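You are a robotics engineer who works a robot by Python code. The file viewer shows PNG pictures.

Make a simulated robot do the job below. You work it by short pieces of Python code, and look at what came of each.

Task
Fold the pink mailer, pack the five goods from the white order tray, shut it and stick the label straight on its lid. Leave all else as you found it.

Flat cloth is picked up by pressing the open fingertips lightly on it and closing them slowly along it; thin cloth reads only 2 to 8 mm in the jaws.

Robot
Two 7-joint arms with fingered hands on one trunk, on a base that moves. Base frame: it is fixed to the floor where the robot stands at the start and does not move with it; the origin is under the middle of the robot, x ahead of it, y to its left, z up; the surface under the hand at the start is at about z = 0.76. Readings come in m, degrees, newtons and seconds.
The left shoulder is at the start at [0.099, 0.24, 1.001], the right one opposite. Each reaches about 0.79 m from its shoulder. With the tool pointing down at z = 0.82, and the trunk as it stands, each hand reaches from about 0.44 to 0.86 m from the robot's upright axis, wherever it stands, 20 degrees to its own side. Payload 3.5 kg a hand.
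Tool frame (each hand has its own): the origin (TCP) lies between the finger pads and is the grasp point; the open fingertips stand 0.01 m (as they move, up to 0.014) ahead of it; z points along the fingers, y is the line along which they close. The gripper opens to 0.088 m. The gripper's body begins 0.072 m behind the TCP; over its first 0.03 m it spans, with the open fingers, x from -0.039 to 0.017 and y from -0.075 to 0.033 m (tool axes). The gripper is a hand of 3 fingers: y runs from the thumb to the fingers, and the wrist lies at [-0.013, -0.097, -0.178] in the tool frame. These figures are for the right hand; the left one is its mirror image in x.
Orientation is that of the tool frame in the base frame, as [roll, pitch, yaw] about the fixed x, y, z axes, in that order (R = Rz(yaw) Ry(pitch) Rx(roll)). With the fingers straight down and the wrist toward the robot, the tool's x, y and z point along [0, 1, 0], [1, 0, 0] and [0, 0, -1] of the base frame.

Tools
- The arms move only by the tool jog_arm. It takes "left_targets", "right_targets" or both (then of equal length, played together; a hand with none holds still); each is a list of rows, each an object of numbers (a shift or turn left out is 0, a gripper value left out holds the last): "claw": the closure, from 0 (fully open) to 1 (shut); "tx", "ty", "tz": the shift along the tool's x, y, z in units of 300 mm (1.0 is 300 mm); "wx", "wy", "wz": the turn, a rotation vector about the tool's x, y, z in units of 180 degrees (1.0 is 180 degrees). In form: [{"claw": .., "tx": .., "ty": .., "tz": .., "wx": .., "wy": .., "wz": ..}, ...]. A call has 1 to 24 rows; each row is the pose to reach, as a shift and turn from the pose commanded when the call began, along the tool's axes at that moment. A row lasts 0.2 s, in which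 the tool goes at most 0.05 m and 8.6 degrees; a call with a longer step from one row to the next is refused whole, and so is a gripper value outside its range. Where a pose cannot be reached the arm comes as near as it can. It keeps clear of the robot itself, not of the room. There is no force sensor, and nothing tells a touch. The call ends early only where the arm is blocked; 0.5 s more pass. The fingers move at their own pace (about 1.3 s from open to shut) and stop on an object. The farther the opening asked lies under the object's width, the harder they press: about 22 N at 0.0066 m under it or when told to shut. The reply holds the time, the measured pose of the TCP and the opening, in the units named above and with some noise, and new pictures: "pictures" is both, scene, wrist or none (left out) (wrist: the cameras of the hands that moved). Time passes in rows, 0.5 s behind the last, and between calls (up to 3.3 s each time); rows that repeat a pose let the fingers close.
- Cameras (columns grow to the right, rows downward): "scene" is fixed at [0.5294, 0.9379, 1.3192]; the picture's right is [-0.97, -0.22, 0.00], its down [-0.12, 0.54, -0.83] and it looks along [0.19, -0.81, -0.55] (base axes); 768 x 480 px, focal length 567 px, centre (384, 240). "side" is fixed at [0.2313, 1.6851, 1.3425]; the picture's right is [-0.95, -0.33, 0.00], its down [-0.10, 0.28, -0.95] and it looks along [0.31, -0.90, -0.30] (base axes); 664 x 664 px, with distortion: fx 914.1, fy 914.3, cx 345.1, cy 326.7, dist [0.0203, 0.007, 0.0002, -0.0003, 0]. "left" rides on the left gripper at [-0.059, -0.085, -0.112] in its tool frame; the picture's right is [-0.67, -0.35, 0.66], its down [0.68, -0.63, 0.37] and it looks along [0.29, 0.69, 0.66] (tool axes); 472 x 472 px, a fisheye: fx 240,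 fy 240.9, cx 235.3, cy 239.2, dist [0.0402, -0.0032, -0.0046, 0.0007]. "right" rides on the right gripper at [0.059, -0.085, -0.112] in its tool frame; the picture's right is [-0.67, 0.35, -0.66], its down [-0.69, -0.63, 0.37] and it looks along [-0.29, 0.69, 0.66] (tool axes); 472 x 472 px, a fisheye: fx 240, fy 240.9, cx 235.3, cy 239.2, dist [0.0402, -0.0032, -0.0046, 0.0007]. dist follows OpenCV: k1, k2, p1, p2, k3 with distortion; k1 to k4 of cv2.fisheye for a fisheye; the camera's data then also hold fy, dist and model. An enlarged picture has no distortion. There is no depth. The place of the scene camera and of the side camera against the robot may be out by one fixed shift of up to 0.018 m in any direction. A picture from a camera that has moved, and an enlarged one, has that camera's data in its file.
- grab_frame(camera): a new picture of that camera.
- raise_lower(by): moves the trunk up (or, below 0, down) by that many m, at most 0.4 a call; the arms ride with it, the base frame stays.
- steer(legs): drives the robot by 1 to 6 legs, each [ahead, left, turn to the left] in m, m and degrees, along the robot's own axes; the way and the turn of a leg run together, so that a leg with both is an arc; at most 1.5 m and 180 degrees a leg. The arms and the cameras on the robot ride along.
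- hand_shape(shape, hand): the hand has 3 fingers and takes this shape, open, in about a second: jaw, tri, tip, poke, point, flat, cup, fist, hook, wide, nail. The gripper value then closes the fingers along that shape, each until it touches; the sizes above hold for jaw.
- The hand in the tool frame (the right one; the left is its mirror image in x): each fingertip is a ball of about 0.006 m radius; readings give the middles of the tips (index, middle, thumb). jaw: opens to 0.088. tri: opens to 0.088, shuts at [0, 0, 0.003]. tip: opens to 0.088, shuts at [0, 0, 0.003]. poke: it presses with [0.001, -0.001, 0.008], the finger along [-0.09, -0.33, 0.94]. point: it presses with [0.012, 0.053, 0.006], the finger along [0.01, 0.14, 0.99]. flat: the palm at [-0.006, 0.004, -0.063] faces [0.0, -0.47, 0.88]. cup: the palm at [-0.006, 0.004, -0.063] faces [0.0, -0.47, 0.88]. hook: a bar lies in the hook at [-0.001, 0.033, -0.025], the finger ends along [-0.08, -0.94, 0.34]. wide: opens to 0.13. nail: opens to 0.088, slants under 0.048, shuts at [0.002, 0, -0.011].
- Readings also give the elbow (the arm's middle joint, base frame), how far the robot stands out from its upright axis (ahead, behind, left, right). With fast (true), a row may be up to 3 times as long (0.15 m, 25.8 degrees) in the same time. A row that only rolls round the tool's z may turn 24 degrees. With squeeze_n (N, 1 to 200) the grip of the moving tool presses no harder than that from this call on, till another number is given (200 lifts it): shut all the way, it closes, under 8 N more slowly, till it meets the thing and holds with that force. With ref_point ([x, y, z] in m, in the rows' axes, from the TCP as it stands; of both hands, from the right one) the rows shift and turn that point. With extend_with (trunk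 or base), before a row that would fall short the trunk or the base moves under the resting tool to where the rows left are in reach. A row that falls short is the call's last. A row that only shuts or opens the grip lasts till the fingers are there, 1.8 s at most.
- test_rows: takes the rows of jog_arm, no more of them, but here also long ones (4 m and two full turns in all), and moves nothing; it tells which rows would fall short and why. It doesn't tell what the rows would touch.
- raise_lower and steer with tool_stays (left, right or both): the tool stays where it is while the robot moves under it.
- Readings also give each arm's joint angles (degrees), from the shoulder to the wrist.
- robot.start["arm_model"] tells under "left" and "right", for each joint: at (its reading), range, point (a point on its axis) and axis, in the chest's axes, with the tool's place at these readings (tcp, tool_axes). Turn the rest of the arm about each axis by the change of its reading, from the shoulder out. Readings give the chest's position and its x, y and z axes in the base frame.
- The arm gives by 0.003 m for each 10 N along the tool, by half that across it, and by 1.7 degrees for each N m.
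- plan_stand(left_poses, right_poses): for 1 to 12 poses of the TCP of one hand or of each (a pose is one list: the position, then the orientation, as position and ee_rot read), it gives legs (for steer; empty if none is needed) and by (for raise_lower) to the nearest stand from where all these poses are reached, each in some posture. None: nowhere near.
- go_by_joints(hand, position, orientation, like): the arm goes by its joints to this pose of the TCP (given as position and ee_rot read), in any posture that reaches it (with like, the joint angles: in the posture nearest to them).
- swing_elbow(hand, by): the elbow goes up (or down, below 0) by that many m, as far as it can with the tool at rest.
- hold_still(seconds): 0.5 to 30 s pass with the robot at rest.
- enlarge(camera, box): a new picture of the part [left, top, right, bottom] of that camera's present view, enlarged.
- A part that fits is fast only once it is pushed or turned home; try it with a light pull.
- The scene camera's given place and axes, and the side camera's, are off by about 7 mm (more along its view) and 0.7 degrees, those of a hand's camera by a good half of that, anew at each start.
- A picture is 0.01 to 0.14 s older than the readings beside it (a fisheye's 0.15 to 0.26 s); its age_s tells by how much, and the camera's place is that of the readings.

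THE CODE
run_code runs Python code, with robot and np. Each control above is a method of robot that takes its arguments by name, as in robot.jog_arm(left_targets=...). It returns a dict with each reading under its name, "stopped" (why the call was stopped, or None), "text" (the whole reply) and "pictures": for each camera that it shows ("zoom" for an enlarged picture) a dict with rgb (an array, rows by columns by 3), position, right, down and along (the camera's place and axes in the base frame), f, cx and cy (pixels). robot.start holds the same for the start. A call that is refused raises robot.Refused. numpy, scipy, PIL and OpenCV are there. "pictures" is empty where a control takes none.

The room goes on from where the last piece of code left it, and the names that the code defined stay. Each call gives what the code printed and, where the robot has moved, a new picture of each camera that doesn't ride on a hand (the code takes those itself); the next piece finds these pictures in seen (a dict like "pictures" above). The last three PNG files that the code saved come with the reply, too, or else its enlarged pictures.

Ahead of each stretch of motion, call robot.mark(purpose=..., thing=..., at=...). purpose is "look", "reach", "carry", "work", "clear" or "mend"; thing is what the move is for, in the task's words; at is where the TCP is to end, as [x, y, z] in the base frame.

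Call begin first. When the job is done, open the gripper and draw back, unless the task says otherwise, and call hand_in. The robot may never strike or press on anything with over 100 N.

Request:
begin()

```text
The code runs in /workdir/runs/start0.
t: 0.0
left_position: [0.3931, 0.3985, 0.9631]
left_ee_rot: [-179.9, 0.0, 89.9]
left_gripper_width: 0.0876
left_shape: jaw
left_fingertips: [[-0.0059, 0.0493, 0.002], [0.0093, 0.0492, 0.0031], [0.0004, -0.0495, 0.0004]]
left_joint angles: [-21.4, 84.3, 72.9, 131.3, 123.1, -102.3, 64.8]
left_elbow: [0.0755, 0.5394, 1.0114]
right_position: [0.4634, 0.0348, 0.9652]
right_ee_rot: [-179.9, 0.0, 90.0]
right_gripper_width: 0.0878
right_shape: jaw
right_fingertips: [[0.0044, 0.0488, 0.0021], [-0.0091, 0.0506, 0.0031], [-0.0003, -0.0501, 0.0006]]
right_joint angles: [142.8, 42.2, -88.4, 114.9, -123.8, 98.4, -105.9]
right_elbow: [0.3715, -0.2613, 1.2054]
trunk travel left (down, up): [-0.1, 0.355]
robot x, y, heading: [-0.0006, -0.0011, -0.1]
stands out: [0.528, 0.241, 0.61, 0.319]
chest position: [0.0714, 0.0011, 1.0086]
chest axes: [[0.9451, -0.0005, -0.3269], [0.0, 1.0, -0.0016], [0.3269, 0.0015, 0.9451]]
at 0 s; pictures: scene, side
```

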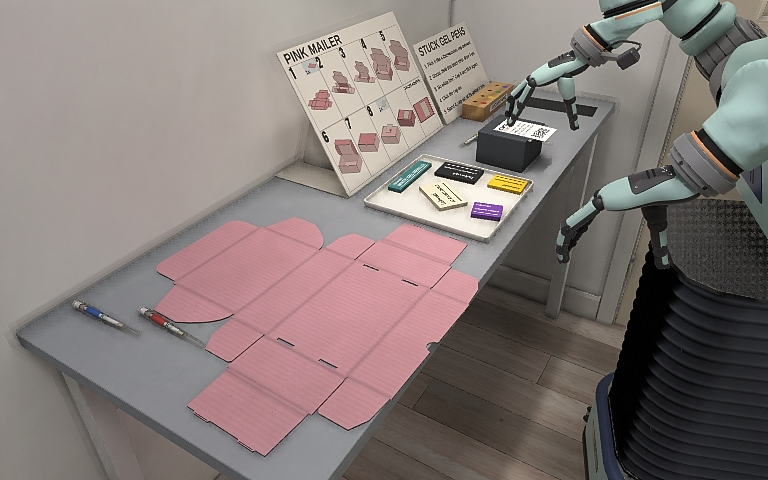

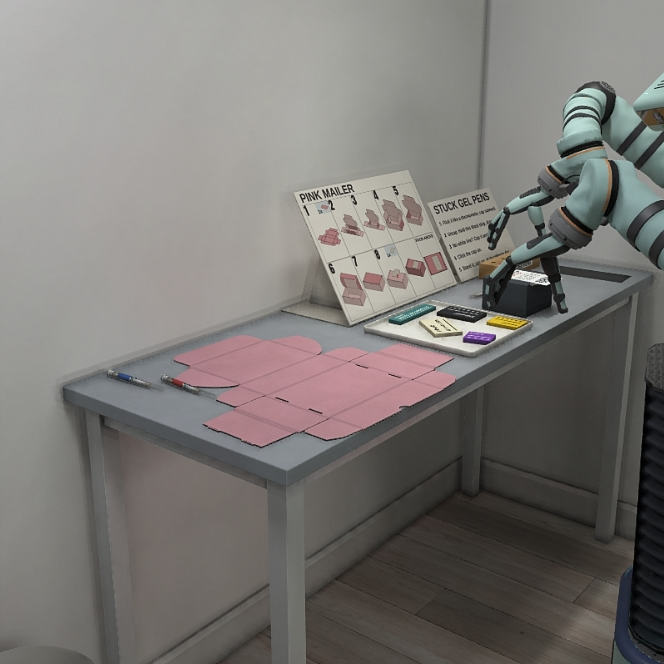

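```python
from PIL import Image
import cv2, json
print(robot.start.keys())
print(robot.start['text'])
print(robot.start['arm_model'])
for k,v in robot.start['pictures'].items():
    print(k,{a:(b if a!='rgb' else b.shape) for a,b in v.items()})
def save(p,name,scale=1):
    im=Image.fromarray(p['rgb'] if isinstance(p,dict) else p)
    if scale!=1: im=im.resize((int(im.width*scale),int(im.height*scale)),Image.LANCZOS)
    im.save(name)
r=robot.enlarge(camera='scene',box=[270,5,450,205]); save(r['pictures']['zoom'],'a.png'); print(r['pictures']['zoom']['rgb'].shape)
r=robot.enlarge(camera='side',box=[290,165,460,335]); save(r['pictures']['zoom'],'b.png')
r=robot.enlarge(camera='scene',box=[350,70,590,250]); save(r['pictures']['zoom'],'c.png')
```

```text
dict_keys(['stopped', 'text', 't', 'left_position', 'left_ee_rot', 'left_gripper_width', 'left_shape', 'left_fingertips', 'left_joint angles', 'left_elbow', 'right_position', 'right_ee_rot', 'right_gripper_width', 'right_shape', 'right_fingertips', 'right_joint angles', 'right_elbow', 'trunk travel left (down, up)', 'robot x, y, heading', 'stands out', 'chest position', 'chest axes', 'pictures', 'arm_model'])
t: 0.0
left_position: [0.3931, 0.3985, 0.9631]
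left_ee_rot: [-179.9, 0.0, 89.9]
left_gripper_width: 0.0876
left_shape: jaw
left_fingertips: [[-0.0059, 0.0493, 0.002], [0.0093, 0.0492, 0.0031], [0.0004, -0.0495, 0.0004]]
left_joint angles: [-21.4, 84.3, 72.9, 131.3, 123.1, -102.3, 64.8]
left_elbow: [0.0755, 0.5394, 1.0114]
right_position: [0.4634, 0.0348, 0.9652]
right_ee_rot: [-179.9, 0.0, 90.0]
right_gripper_width: 0.0878
right_shape: jaw
right_fingertips: [[0.0044, 0.0488, 0.0021], [-0.0091, 0.0506, 0.0031], [-0.0003, -0.0501, 0.0006]]
right_joint angles: [142.8, 42.2, -88.4, 114.9, -123.8, 98.4, -105.9]
right_elbow: [0.3715, -0.2613, 1.2054]
trunk travel left (down, up): [-0.1, 0.355]
robot x, y, heading: [-0.0006, -0.0011, -0.1]
stands out: [0.528, 0.241, 0.61, 0.319]
chest position: [0.0714, 0.0011, 1.0086]
chest axes: [[0.9451, -0.0005, -0.3269], [0.0, 1.0, -0.0016], [0.3269, 0.0015, 0.9451]]
{'left': {'at': [-21.45, 84.31, 72.87, 131.3, 123.15, -102.28, 64.79], 'range': [[-66.0, 170.0], [-23.0, 147.0], [-147.0, 147.0], [2.0, 144.0], [-164.0, 164.0], [-164.0, 164.0], [-172.0, 172.0]], 'point': [[0.0361, 0.1714, 0.0006], [0.0287, 0.2384, 0.002], [0.0159, 0.3275, -0.0046], [0.003, 0.5398, 0.0031], [0.0606, 0.5142, 0.0754], [0.1655, 0.4085, 0.2004], [0.2112, 0.4086, 0.1698]], 'axis': [[0.0016, -0.9549, -0.297], [0.9319, 0.1091, -0.3459], [0.1424, -0.9872, 0.0723], [0.7923, 0.0699, -0.6061], [-0.5396, 0.5436, -0.6428], [-0.8514, -0.3676, -0.3742], [-0.8313, -0.0012, 0.5558]], 'slides': [False, False, False, False, False, False, False], 'tcp': [0.3155, 0.3961, 0.0643], 'tool_axes': [[0.0003, 1.0, 0.0027], [0.9442, -0.0012, 0.3294], [0.3294, 0.0024, -0.9442]]}, 'right': {'at': [142.77, 42.21, -88.38, 114.93, -123.82, 98.38, -105.87], 'range': [[-66.0, 170.0], [-23.0, 147.0], [-147.0, 147.0], [2.0, 144.0], [-164.0, 164.0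], [-164.0, 164.0], [-172.0, 172.0]], 'point': [[0.0362, -0.1746, 0.0001], [0.0482, -0.2315, 0.0342], [0.0975, -0.2488, 0.1079], [0.2192, -0.2613, 0.282], [0.2345, -0.1666, 0.2788], [0.2308, 0.0201, 0.2247], [0.2765, 0.0202, 0.1942]], 'axis': [[-0.0005, -0.9558, 0.294], [0.7984, -0.1775, -0.5754], [0.5454, -0.1919, 0.8159], [-0.8053, 0.1501, 0.5736], [-0.019, 0.9604, -0.278], [-0.0478, 0.2391, -0.9698], [0.8311, 0.0021, -0.5562]], 'slides': [False, False, False, False, False, False, False], 'tcp': [0.3808, 0.0332, 0.0887], 'tool_axes': [[-0.0009, 1.0, 0.0025], [0.9443, 0.0, 0.329], [0.329, 0.0026, -0.9443]]}}
scene {'position': array([0.5294, 0.9379, 1.3192]), 'right': array([-0.9745, -0.2246,  0.    ]), 'down': array([-0.1244,  0.5399, -0.8325]), 'along': array([ 0.187 , -0.8112, -0.554 ]), 'f': 566.6, 'cx': 384.0, 'cy': 240.0, 'age_s': 0.105, 'rgb': (480, 768, 3)}
right {'position': array([0.3774, 0.0957, 1.0763]), 'right': array([ 0.3508, -0.6693,  0.6549]), 'down': array([-0.6302, -0.6861, -0.3636]), 'along': array([ 0.6927, -0.2852, -0.6625]), 'f': 240.0, 'cx': 235.3, 'cy': 239.2, 'fy': 240.9, 'dist': array([ 0.0402, -0.0032, -0.0046,  0.0007]), 'model': 'fisheye', 'age_s': 0.226, 'rgb': (472, 472, 3)}
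left {'position': array([0.3081, 0.3407, 1.0755]), 'right': array([-0.3493, -0.6714, -0.6536]), 'down': array([-0.6291,  0.685 , -0.3675]), 'along': array([ 0.6945,  0.2829, -0.6616]), 'f': 240.0, 'cx': 235.3, 'cy': 239.2, 'fy': 240.9, 'dist': array([ 0.0402, -0.0032, -0.0046,  0.0007]), 'model': 'fisheye', 'age_s': 0.202, 'rgb': (472, 472, 3)}
side {'position': array([0.2313, 1.6851, 1.3425]), 'right': array([-0.9452, -0.3265,  0.    ]), 'down': array([-0.0982,  0.2842, -0.9537]), 'along': array([ 0.3114, -0.9015, -0.3007]), 'f': 914.1, 'cx': 345.1, 'cy': 326.7, 'fy': 914.3, 'dist': array([ 0.0203,  0.007 ,  0.0002, -0.0003,  0.    ]), 'model': 'radial', 'age_s': 0.11, 'rgb': (664, 664, 3)}
(480, 768, 3)
at 0 s; pictures: a.png, b.png, c.png
```

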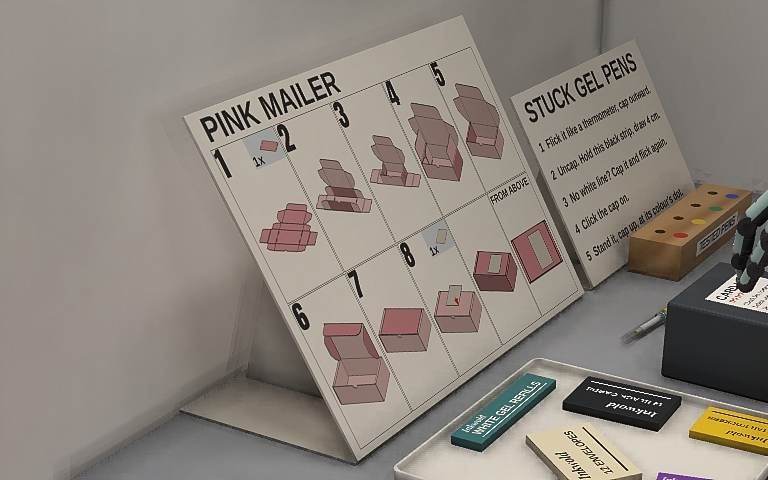

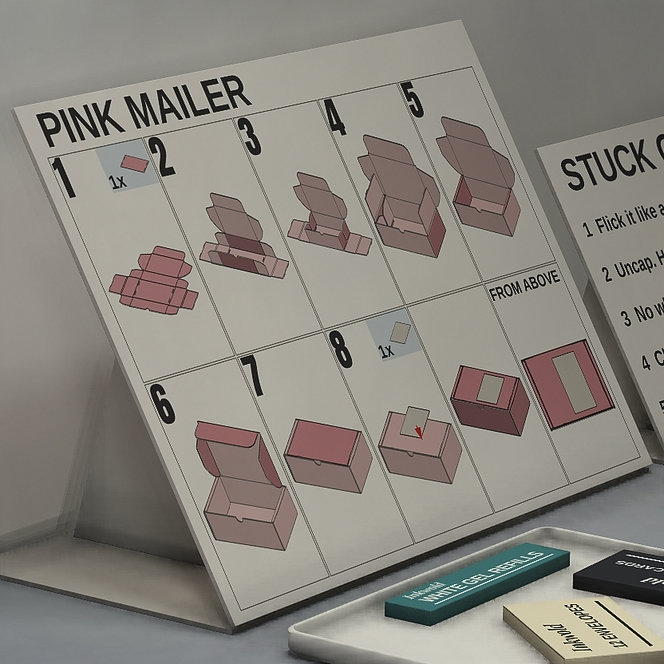

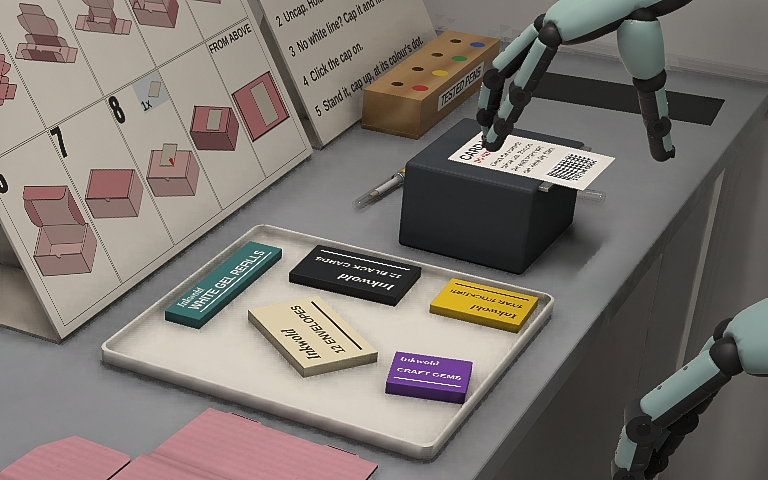

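```python
def zoom(cam,box,name):
    r=robot.enlarge(camera=cam,box=box); p=r['pictures']['zoom']; save(p,name); return p
zoom('side',[310,190,370,260],'a.png')
zoom('side',[360,180,430,250],'b.png')
zoom('side',[325,250,395,320],'c.png')
```

```text
at 0 s; pictures: a.png, b.png, c.png
```

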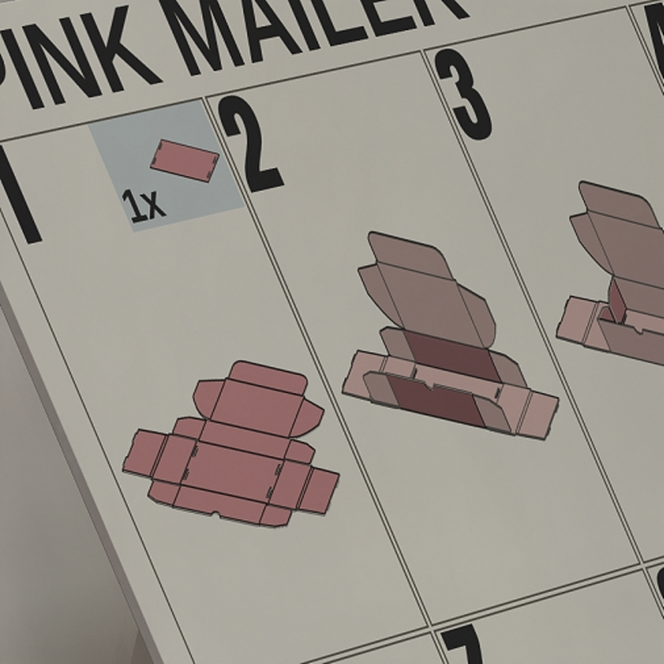

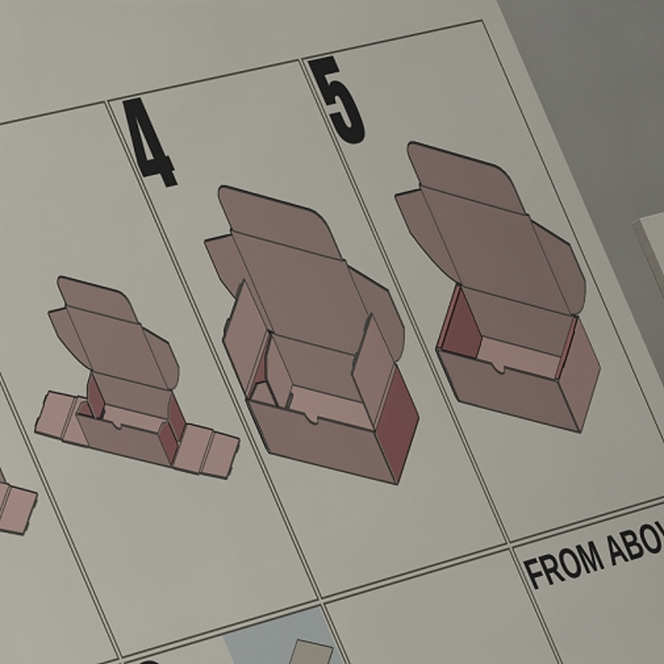

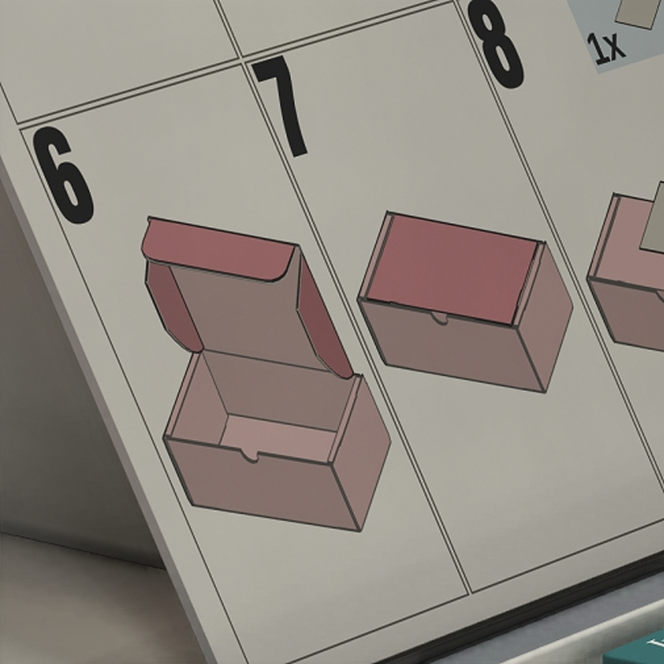

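```python
zoom('side',[380,235,455,300],'a.png')
L0=robot.grab_frame(camera='left')['pictures']['left']; save(L0,'b.png',2)
R0=robot.grab_frame(camera='right')['pictures']['right']; save(R0,'c.png',2)
```

```text
at 0 s; pictures: a.png, b.png, c.png
```

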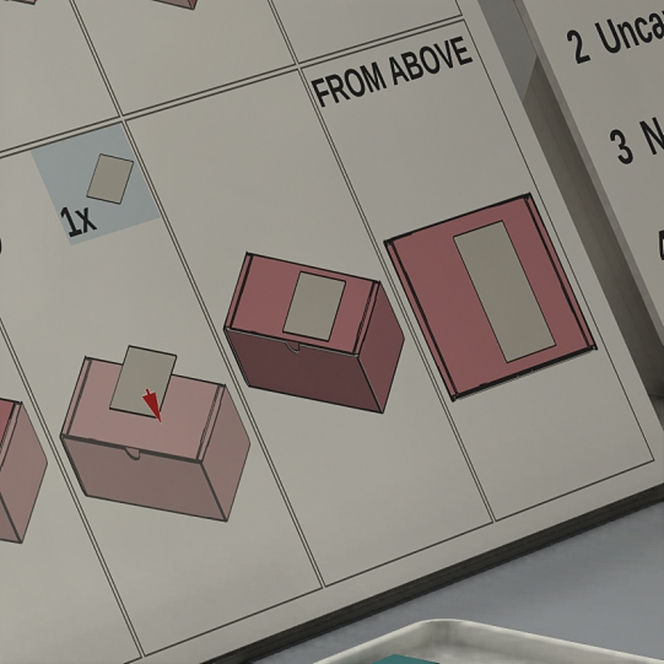

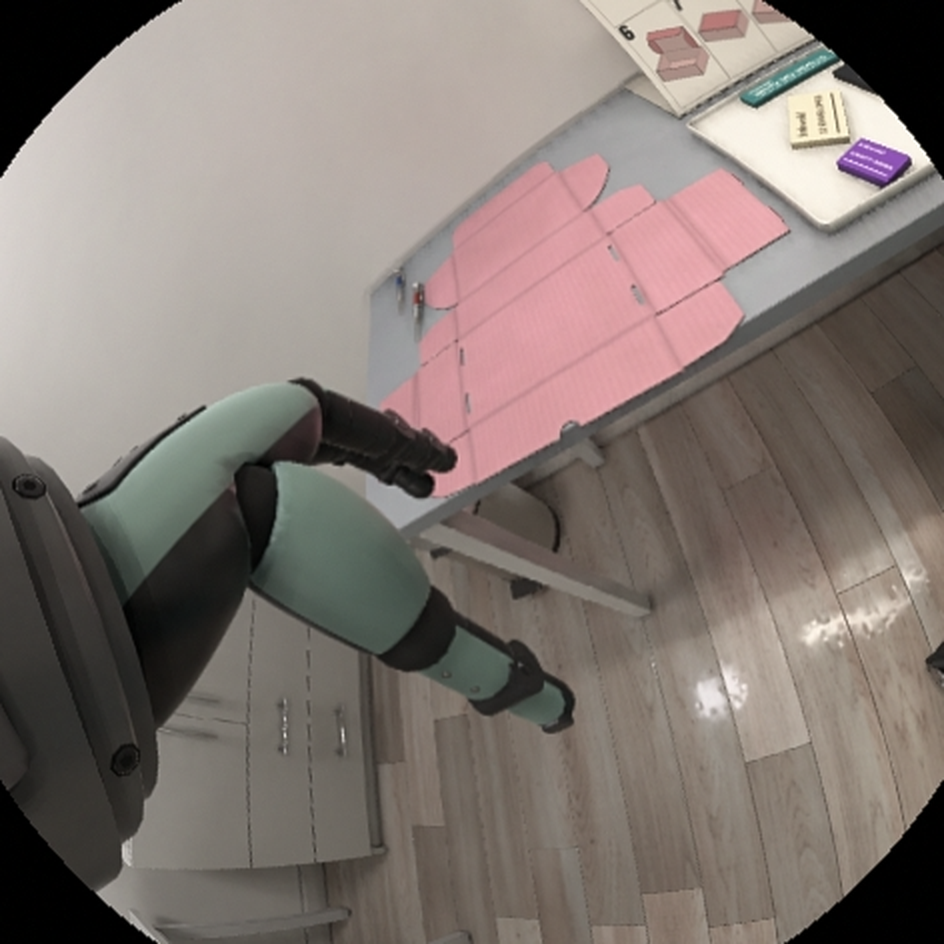

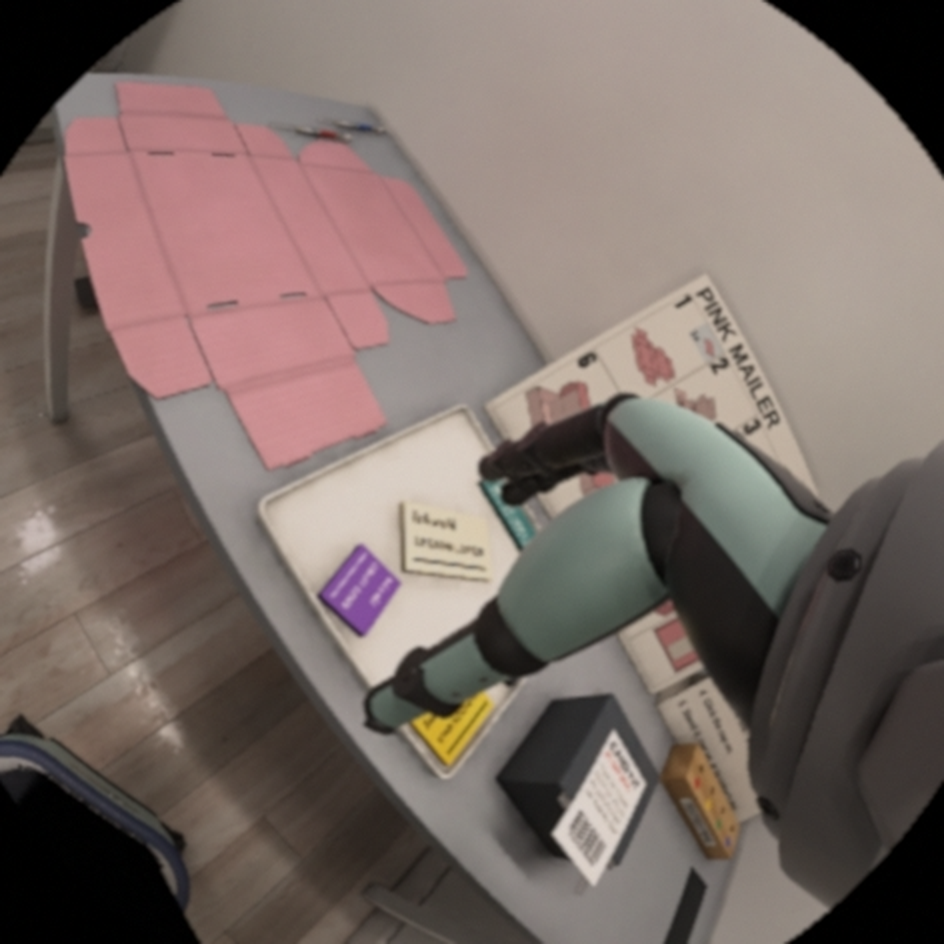

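```python
from scipy.spatial.transform import Rotation as Rot, Slerp
from scipy.optimize import least_squares
np.set_printoptions(precision=4,suppress=True,linewidth=160)
def camR(p): return np.array([p['right'],p['down'],p['along']],float)
def ray(p,uv):
    u,v=uv; fx=p['f']; fy=p.get('fy',fx) or fx
    m=p.get('model')
    K=np.array([[fx,0,p['cx']],[0,fy,p['cy']],[0,0,1.]])
    if m=='fisheye':
        xd=(u-p['cx'])/fx; yd=(v-p['cy'])/fy; td=np.hypot(xd,yd); t=td; k=p['dist']
        for i in range(20):
            t=td/(1+k[0]*t**2+k[1]*t**4+k[2]*t**6+k[3]*t**8)
        d=np.array([np.sin(t)*xd/max(td,1e-9),np.sin(t)*yd/max(td,1e-9),np.cos(t)])
    elif m=='radial':
        x=cv2.undistortPoints(np.array([[[u,v]]],float),K,np.array(p['dist'],float))[0,0]; d=np.array([x[0],x[1],1])
    else: d=np.array([(u-p['cx'])/fx,(v-p['cy'])/fy,1])
    d=camR(p).T@d
    return np.array(p['position'],float),d/np.linalg.norm(d)
def onz(p,uv,z):
    o,d=ray(p,uv); return o+d*(z-o[2])/d[2]
def proj(p,P):
    P=np.atleast_2d(np.array(P,float)); c=(P-np.array(p['position']))@camR(p).T
    fx=p['f']; fy=p.get('fy',fx) or fx; m=p.get('model')
    if m=='fisheye':
        r=np.hypot(c[:,0],c[:,1]); t=np.arctan2(r,c[:,2]); k=p['dist']
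        td=t*(1+k[0]*t**2+k[1]*t**4+k[2]*t**6+k[3]*t**8)
        x=td*c[:,0]/np.maximum(r,1e-9); y=td*c[:,1]/np.maximum(r,1e-9)
    else:
        x=c[:,0]/c[:,2]; y=c[:,1]/c[:,2]
        if m=='radial':
            k=p['dist']; r2=x*x+y*y; s=1+k[0]*r2+k[1]*r2**2+k[4]*r2**3
            x,y=x*s+2*k[2]*x*y+k[3]*(r2+2*x*x), y*s+k[2]*(r2+2*y*y)+2*k[3]*x*y
    return np.stack([x*fx+p['cx'],y*fy+p['cy']],1)
def tri(*obs):
    A=np.zeros((3,3)); b=np.zeros(3)
    rs=[ray(p,uv) for p,uv in obs]
    for o,d in rs:
        M=np.eye(3)-np.outer(d,d); A+=M; b+=M@o
    X=np.linalg.solve(A,b)
    return X,[np.linalg.norm(np.cross(X-o,d)) for o,d in rs]
S0=robot.start['pictures']['scene']; D0=robot.start['pictures']['side']
Z1=zoom('scene',[140,200,500,470],'a.png')
Z2=zoom('side',[160,290,470,500],'b.png')
print({a:(b if a!='rgb' else b.shape) for a,b in Z1.items()})
def topview(p,z,x0,x1,y0,y1,res=0.001):
    xs=np.arange(x1,x0,-res); ys=np.arange(y1,y0,-res)
    X,Y=np.meshgrid(xs,ys,indexing='ij')
    uv=proj(p,np.stack([X.ravel(),Y.ravel(),np.full(X.size,z)],1)).astype(np.float32)
    return cv2.remap(p['rgb'],uv[:,0].reshape(X.shape),uv[:,1].reshape(X.shape),cv2.INTER_CUBIC)
save(topview(S0,0.76,0.35,1.05,-0.5,0.8,0.001),'c.png')
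```

```text
{'position': array([0.5294, 0.9379, 1.3192]), 'right': array([-0.9745, -0.2246,  0.    ]), 'down': array([-0.1244,  0.5399, -0.8325]), 'along': array([ 0.187 , -0.8112, -0.554 ]), 'f': 1007.3, 'cx': 497.8, 'cy': 71.1, 'age_s': 0.105, 'rgb': (480, 768, 3)}
at 0 s; pictures: a.png, b.png, c.png
```

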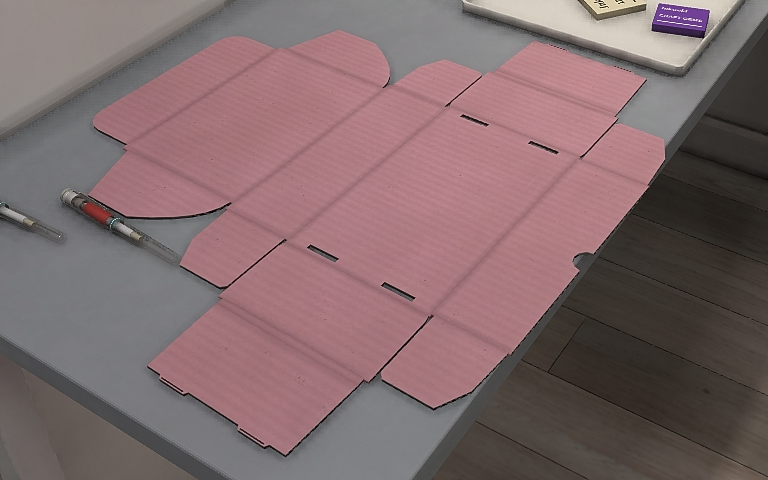

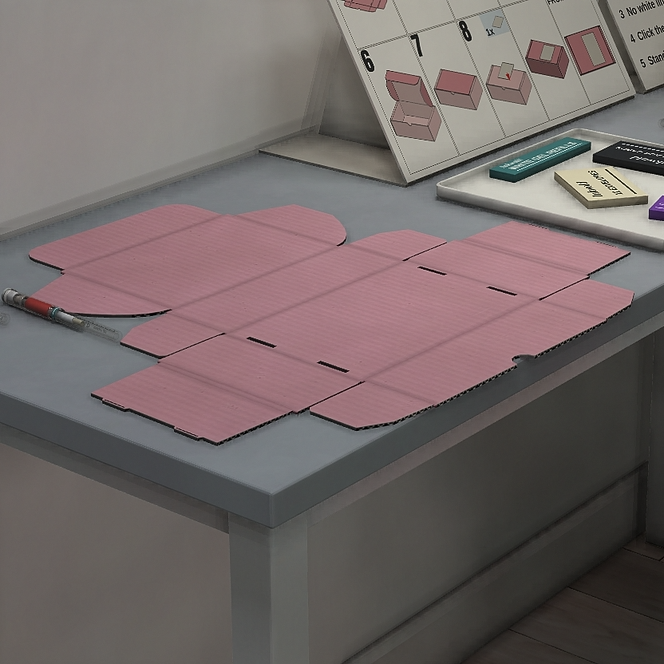

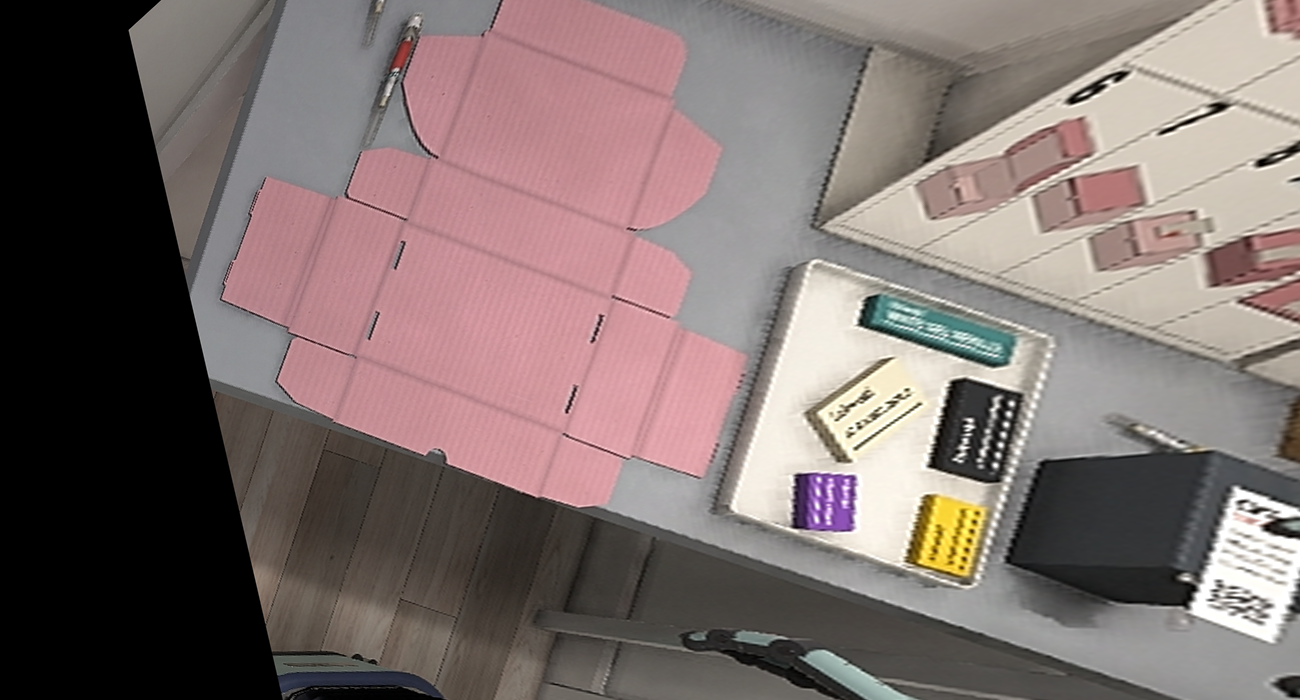

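```python
Za=zoom('scene',[180,320,388,470],'a.png')
Zb=zoom('scene',[320,210,490,320],'b.png')
Zc=zoom('scene',[140,205,340,340],'c.png')
for z in (Za,Zb,Zc): print(z['f'],z['cx'],z['cy'])
```

```text
1813.1 704.0 -256.0
2472.4 292.4 130.9
2014.5 896.0 124.4
at 0 s; pictures: a.png, b.png, c.png
```

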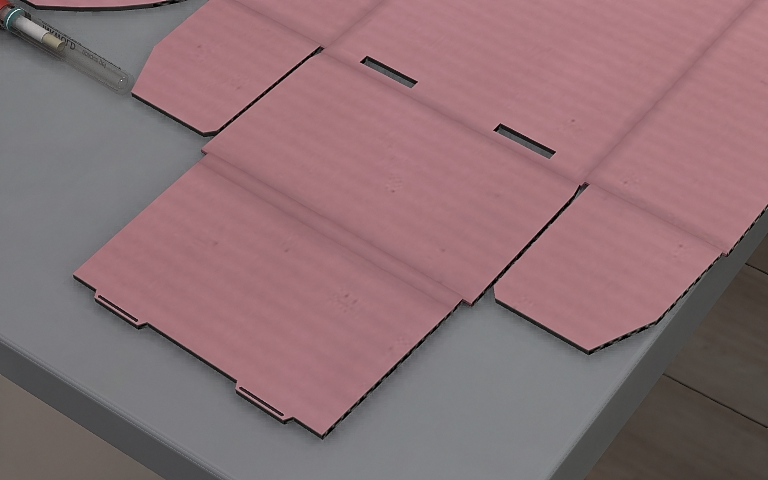

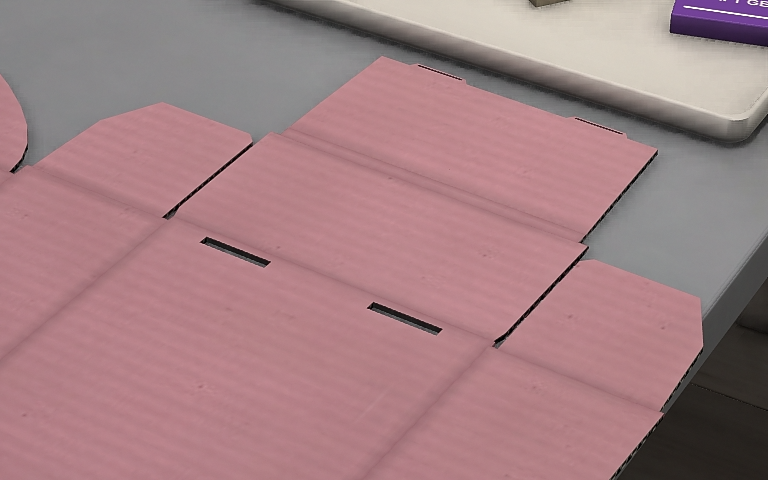

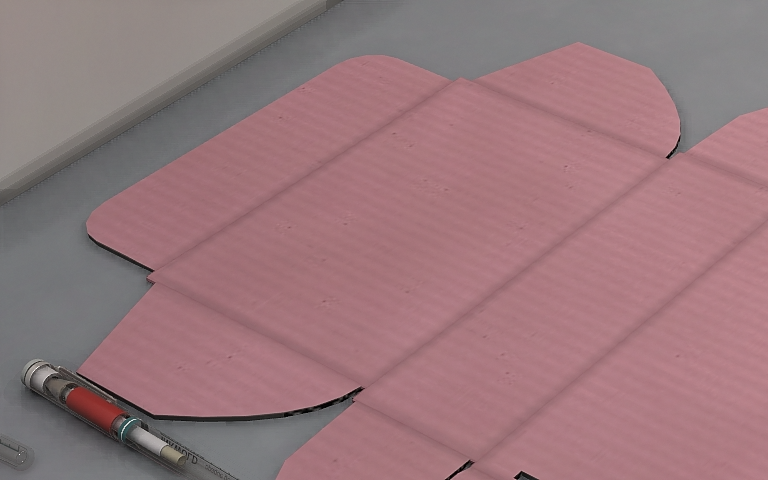

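```python
La=zoom('left',[180,60,410,270],'a.png')
Ra=zoom('right',[20,20,250,250],'b.png')
Zd=zoom('scene',[330,290,490,440],'c.png')
for z in (La,Ra): print({a:(b if a!='rgb' else b.shape) for a,b in z.items()})
```

```text
{'position': array([0.3081, 0.3407, 1.0755]), 'right': array([-0.3493, -0.6714, -0.6536]), 'down': array([-0.6291,  0.685 , -0.3675]), 'along': array([ 0.6945,  0.2829, -0.6616]), 'f': 339.7, 'cx': 95.8, 'cy': 401.8, 'age_s': 0.202, 'rgb': (472, 472, 3)}
{'position': array([0.3774, 0.0957, 1.0763]), 'right': array([ 0.3508, -0.6693,  0.6549]), 'down': array([-0.6302, -0.6861, -0.3636]), 'along': array([ 0.6927, -0.2852, -0.6625]), 'f': 211.9, 'cx': 454.3, 'cy': 454.3, 'age_s': 0.226, 'rgb': (472, 472, 3)}
at 0 s; pictures: a.png, b.png, c.png
```

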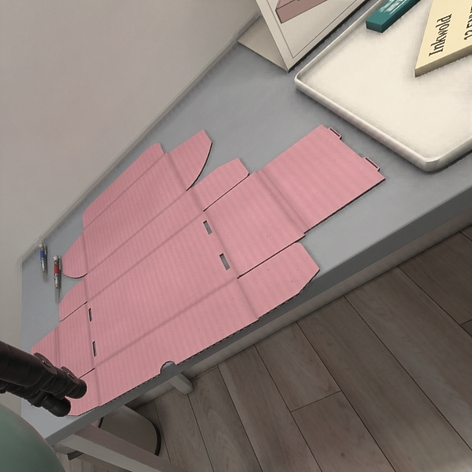

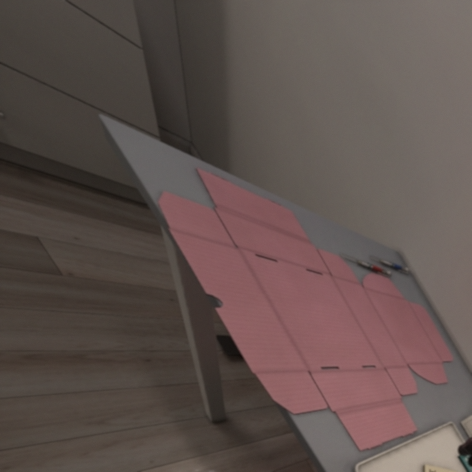

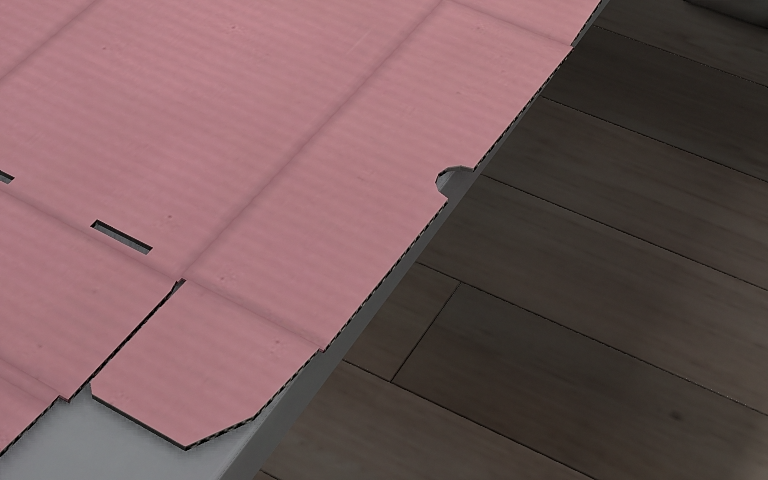

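```python
def Rm(rpy): return Rot.from_euler('xyz',rpy,degrees=True).as_matrix()
def tips(st,h):
    return np.array(st[h+'_position'])+np.array(st[h+'_fingertips'])@Rm(st[h+'_ee_rot']).T
def draw(p,pts,name,scale=1,col=(0,255,0),rad=3):
    im=p['rgb'].copy()
    if scale!=1: im=cv2.resize(im,None,fx=scale,fy=scale,interpolation=cv2.INTER_CUBIC)
    for uv in proj(p,pts):
        cv2.circle(im,(int(round(uv[0]*scale)),int(round(uv[1]*scale))),rad,col,1)
    save(im,name)
T=np.vstack([tips(robot.start,'left'),tips(robot.start,'right')]); print(T)
Ze=zoom('scene',[540,200,700,300],'a.png'); draw(Ze,T,'a.png'); print(proj(Ze,T))
Zf=zoom('scene',[480,70,608,150],'b.png'); draw(Zf,T,'b.png'); print(proj(Zf,T))
Zg=zoom('side',[470,210,585,325],'c.png'); draw(Zg,T,'c.png'); print(proj(Zg,T))
```

```text
[[0.4424 0.3925 0.961 ]
 [0.4423 0.4077 0.9599]
 [0.3436 0.399  0.9628]
 [0.5122 0.0392 0.963 ]
 [0.514  0.0257 0.962 ]
 [0.4133 0.0345 0.9647]]
[[ 153.7938  255.4005]
 [ 156.2533  297.1372]
 [ 620.8121  322.8779]
 [-104.7554 -357.5671]
 [-109.1911 -370.0281]
 [ 198.2938 -341.9276]]
[[ 552.2422 1099.2506]
 [ 555.3166 1151.4215]
 [1136.0152 1183.5974]
 [ 229.0558  333.0411]
 [ 223.5112  317.4648]
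 [ 607.8673  352.5904]]
[[152.2709 578.3169]
 [141.663  598.6666]
 [545.2795 615.3609]
 [131.0042 255.4548]
 [132.8874 249.1598]
 [447.4342 270.2234]]
at 0 s; pictures: a.png, b.png, c.png
```

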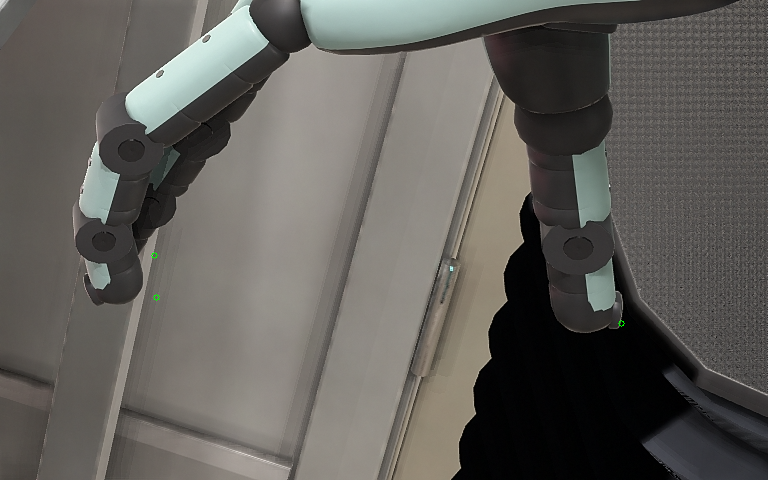

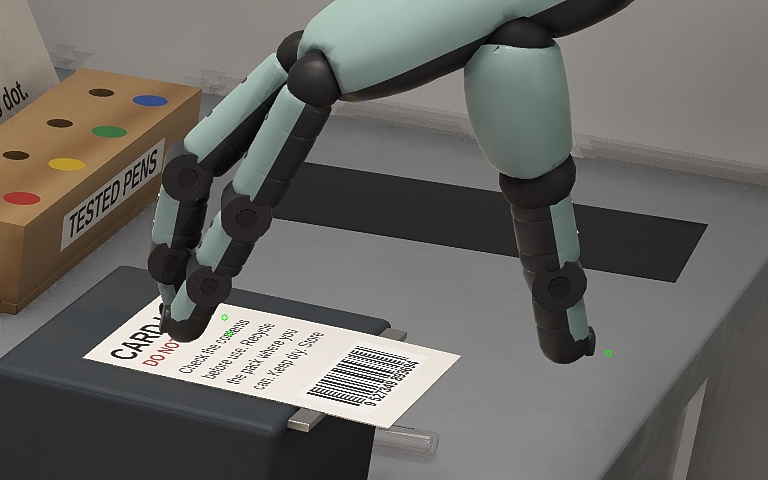

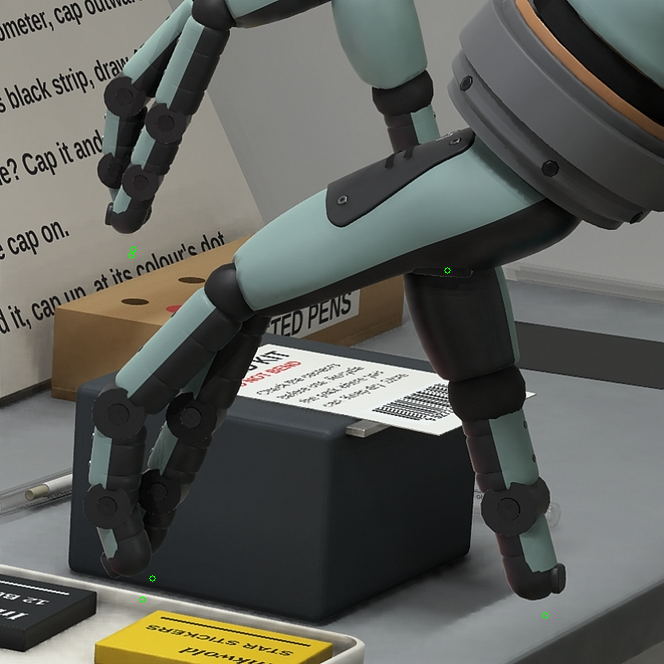

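```python
Zh=zoom('side',[195,370,335,460],'a.png')
Zi=zoom('side',[330,320,465,400],'b.png')
Zj=zoom('side',[60,330,330,500],'c.png')
```

```text
at 0 s; pictures: a.png, b.png, c.png
```

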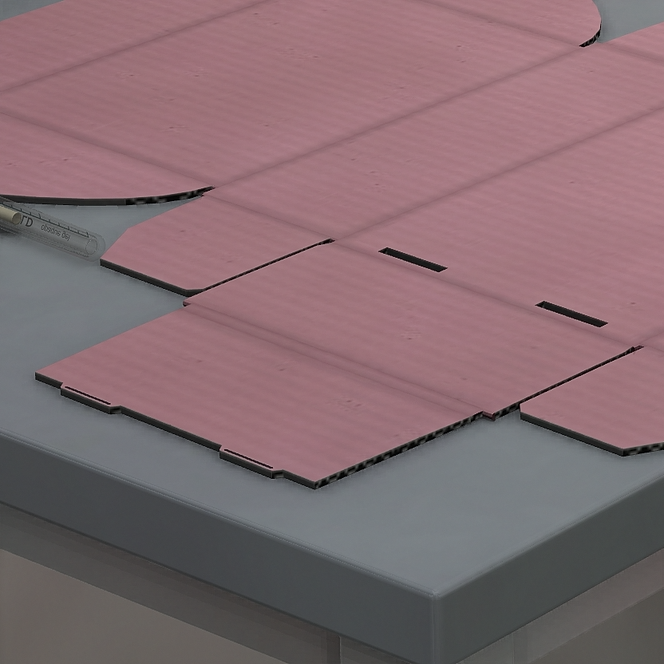

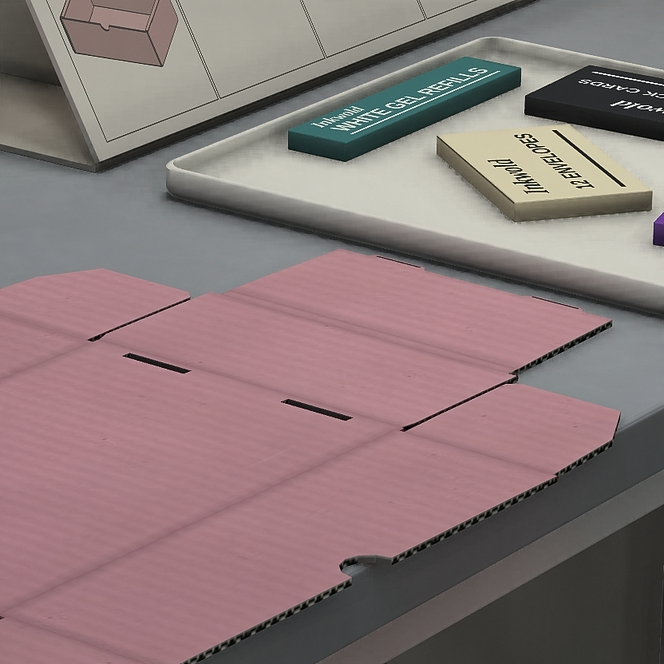

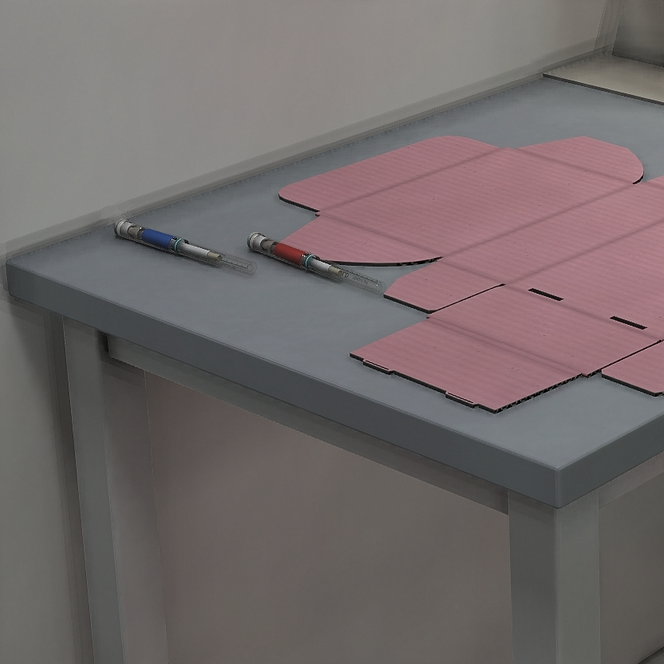

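```python
Lb=zoom('left',[290,70,400,180],'a.png')
save(Lb,'a.png',2); save(La,'b.png',2)
Rb=zoom('right',[80,120,210,250],'c.png'); save(Rb,'c.png',2)
```

```text
at 0 s; pictures: a.png, b.png, c.png
```

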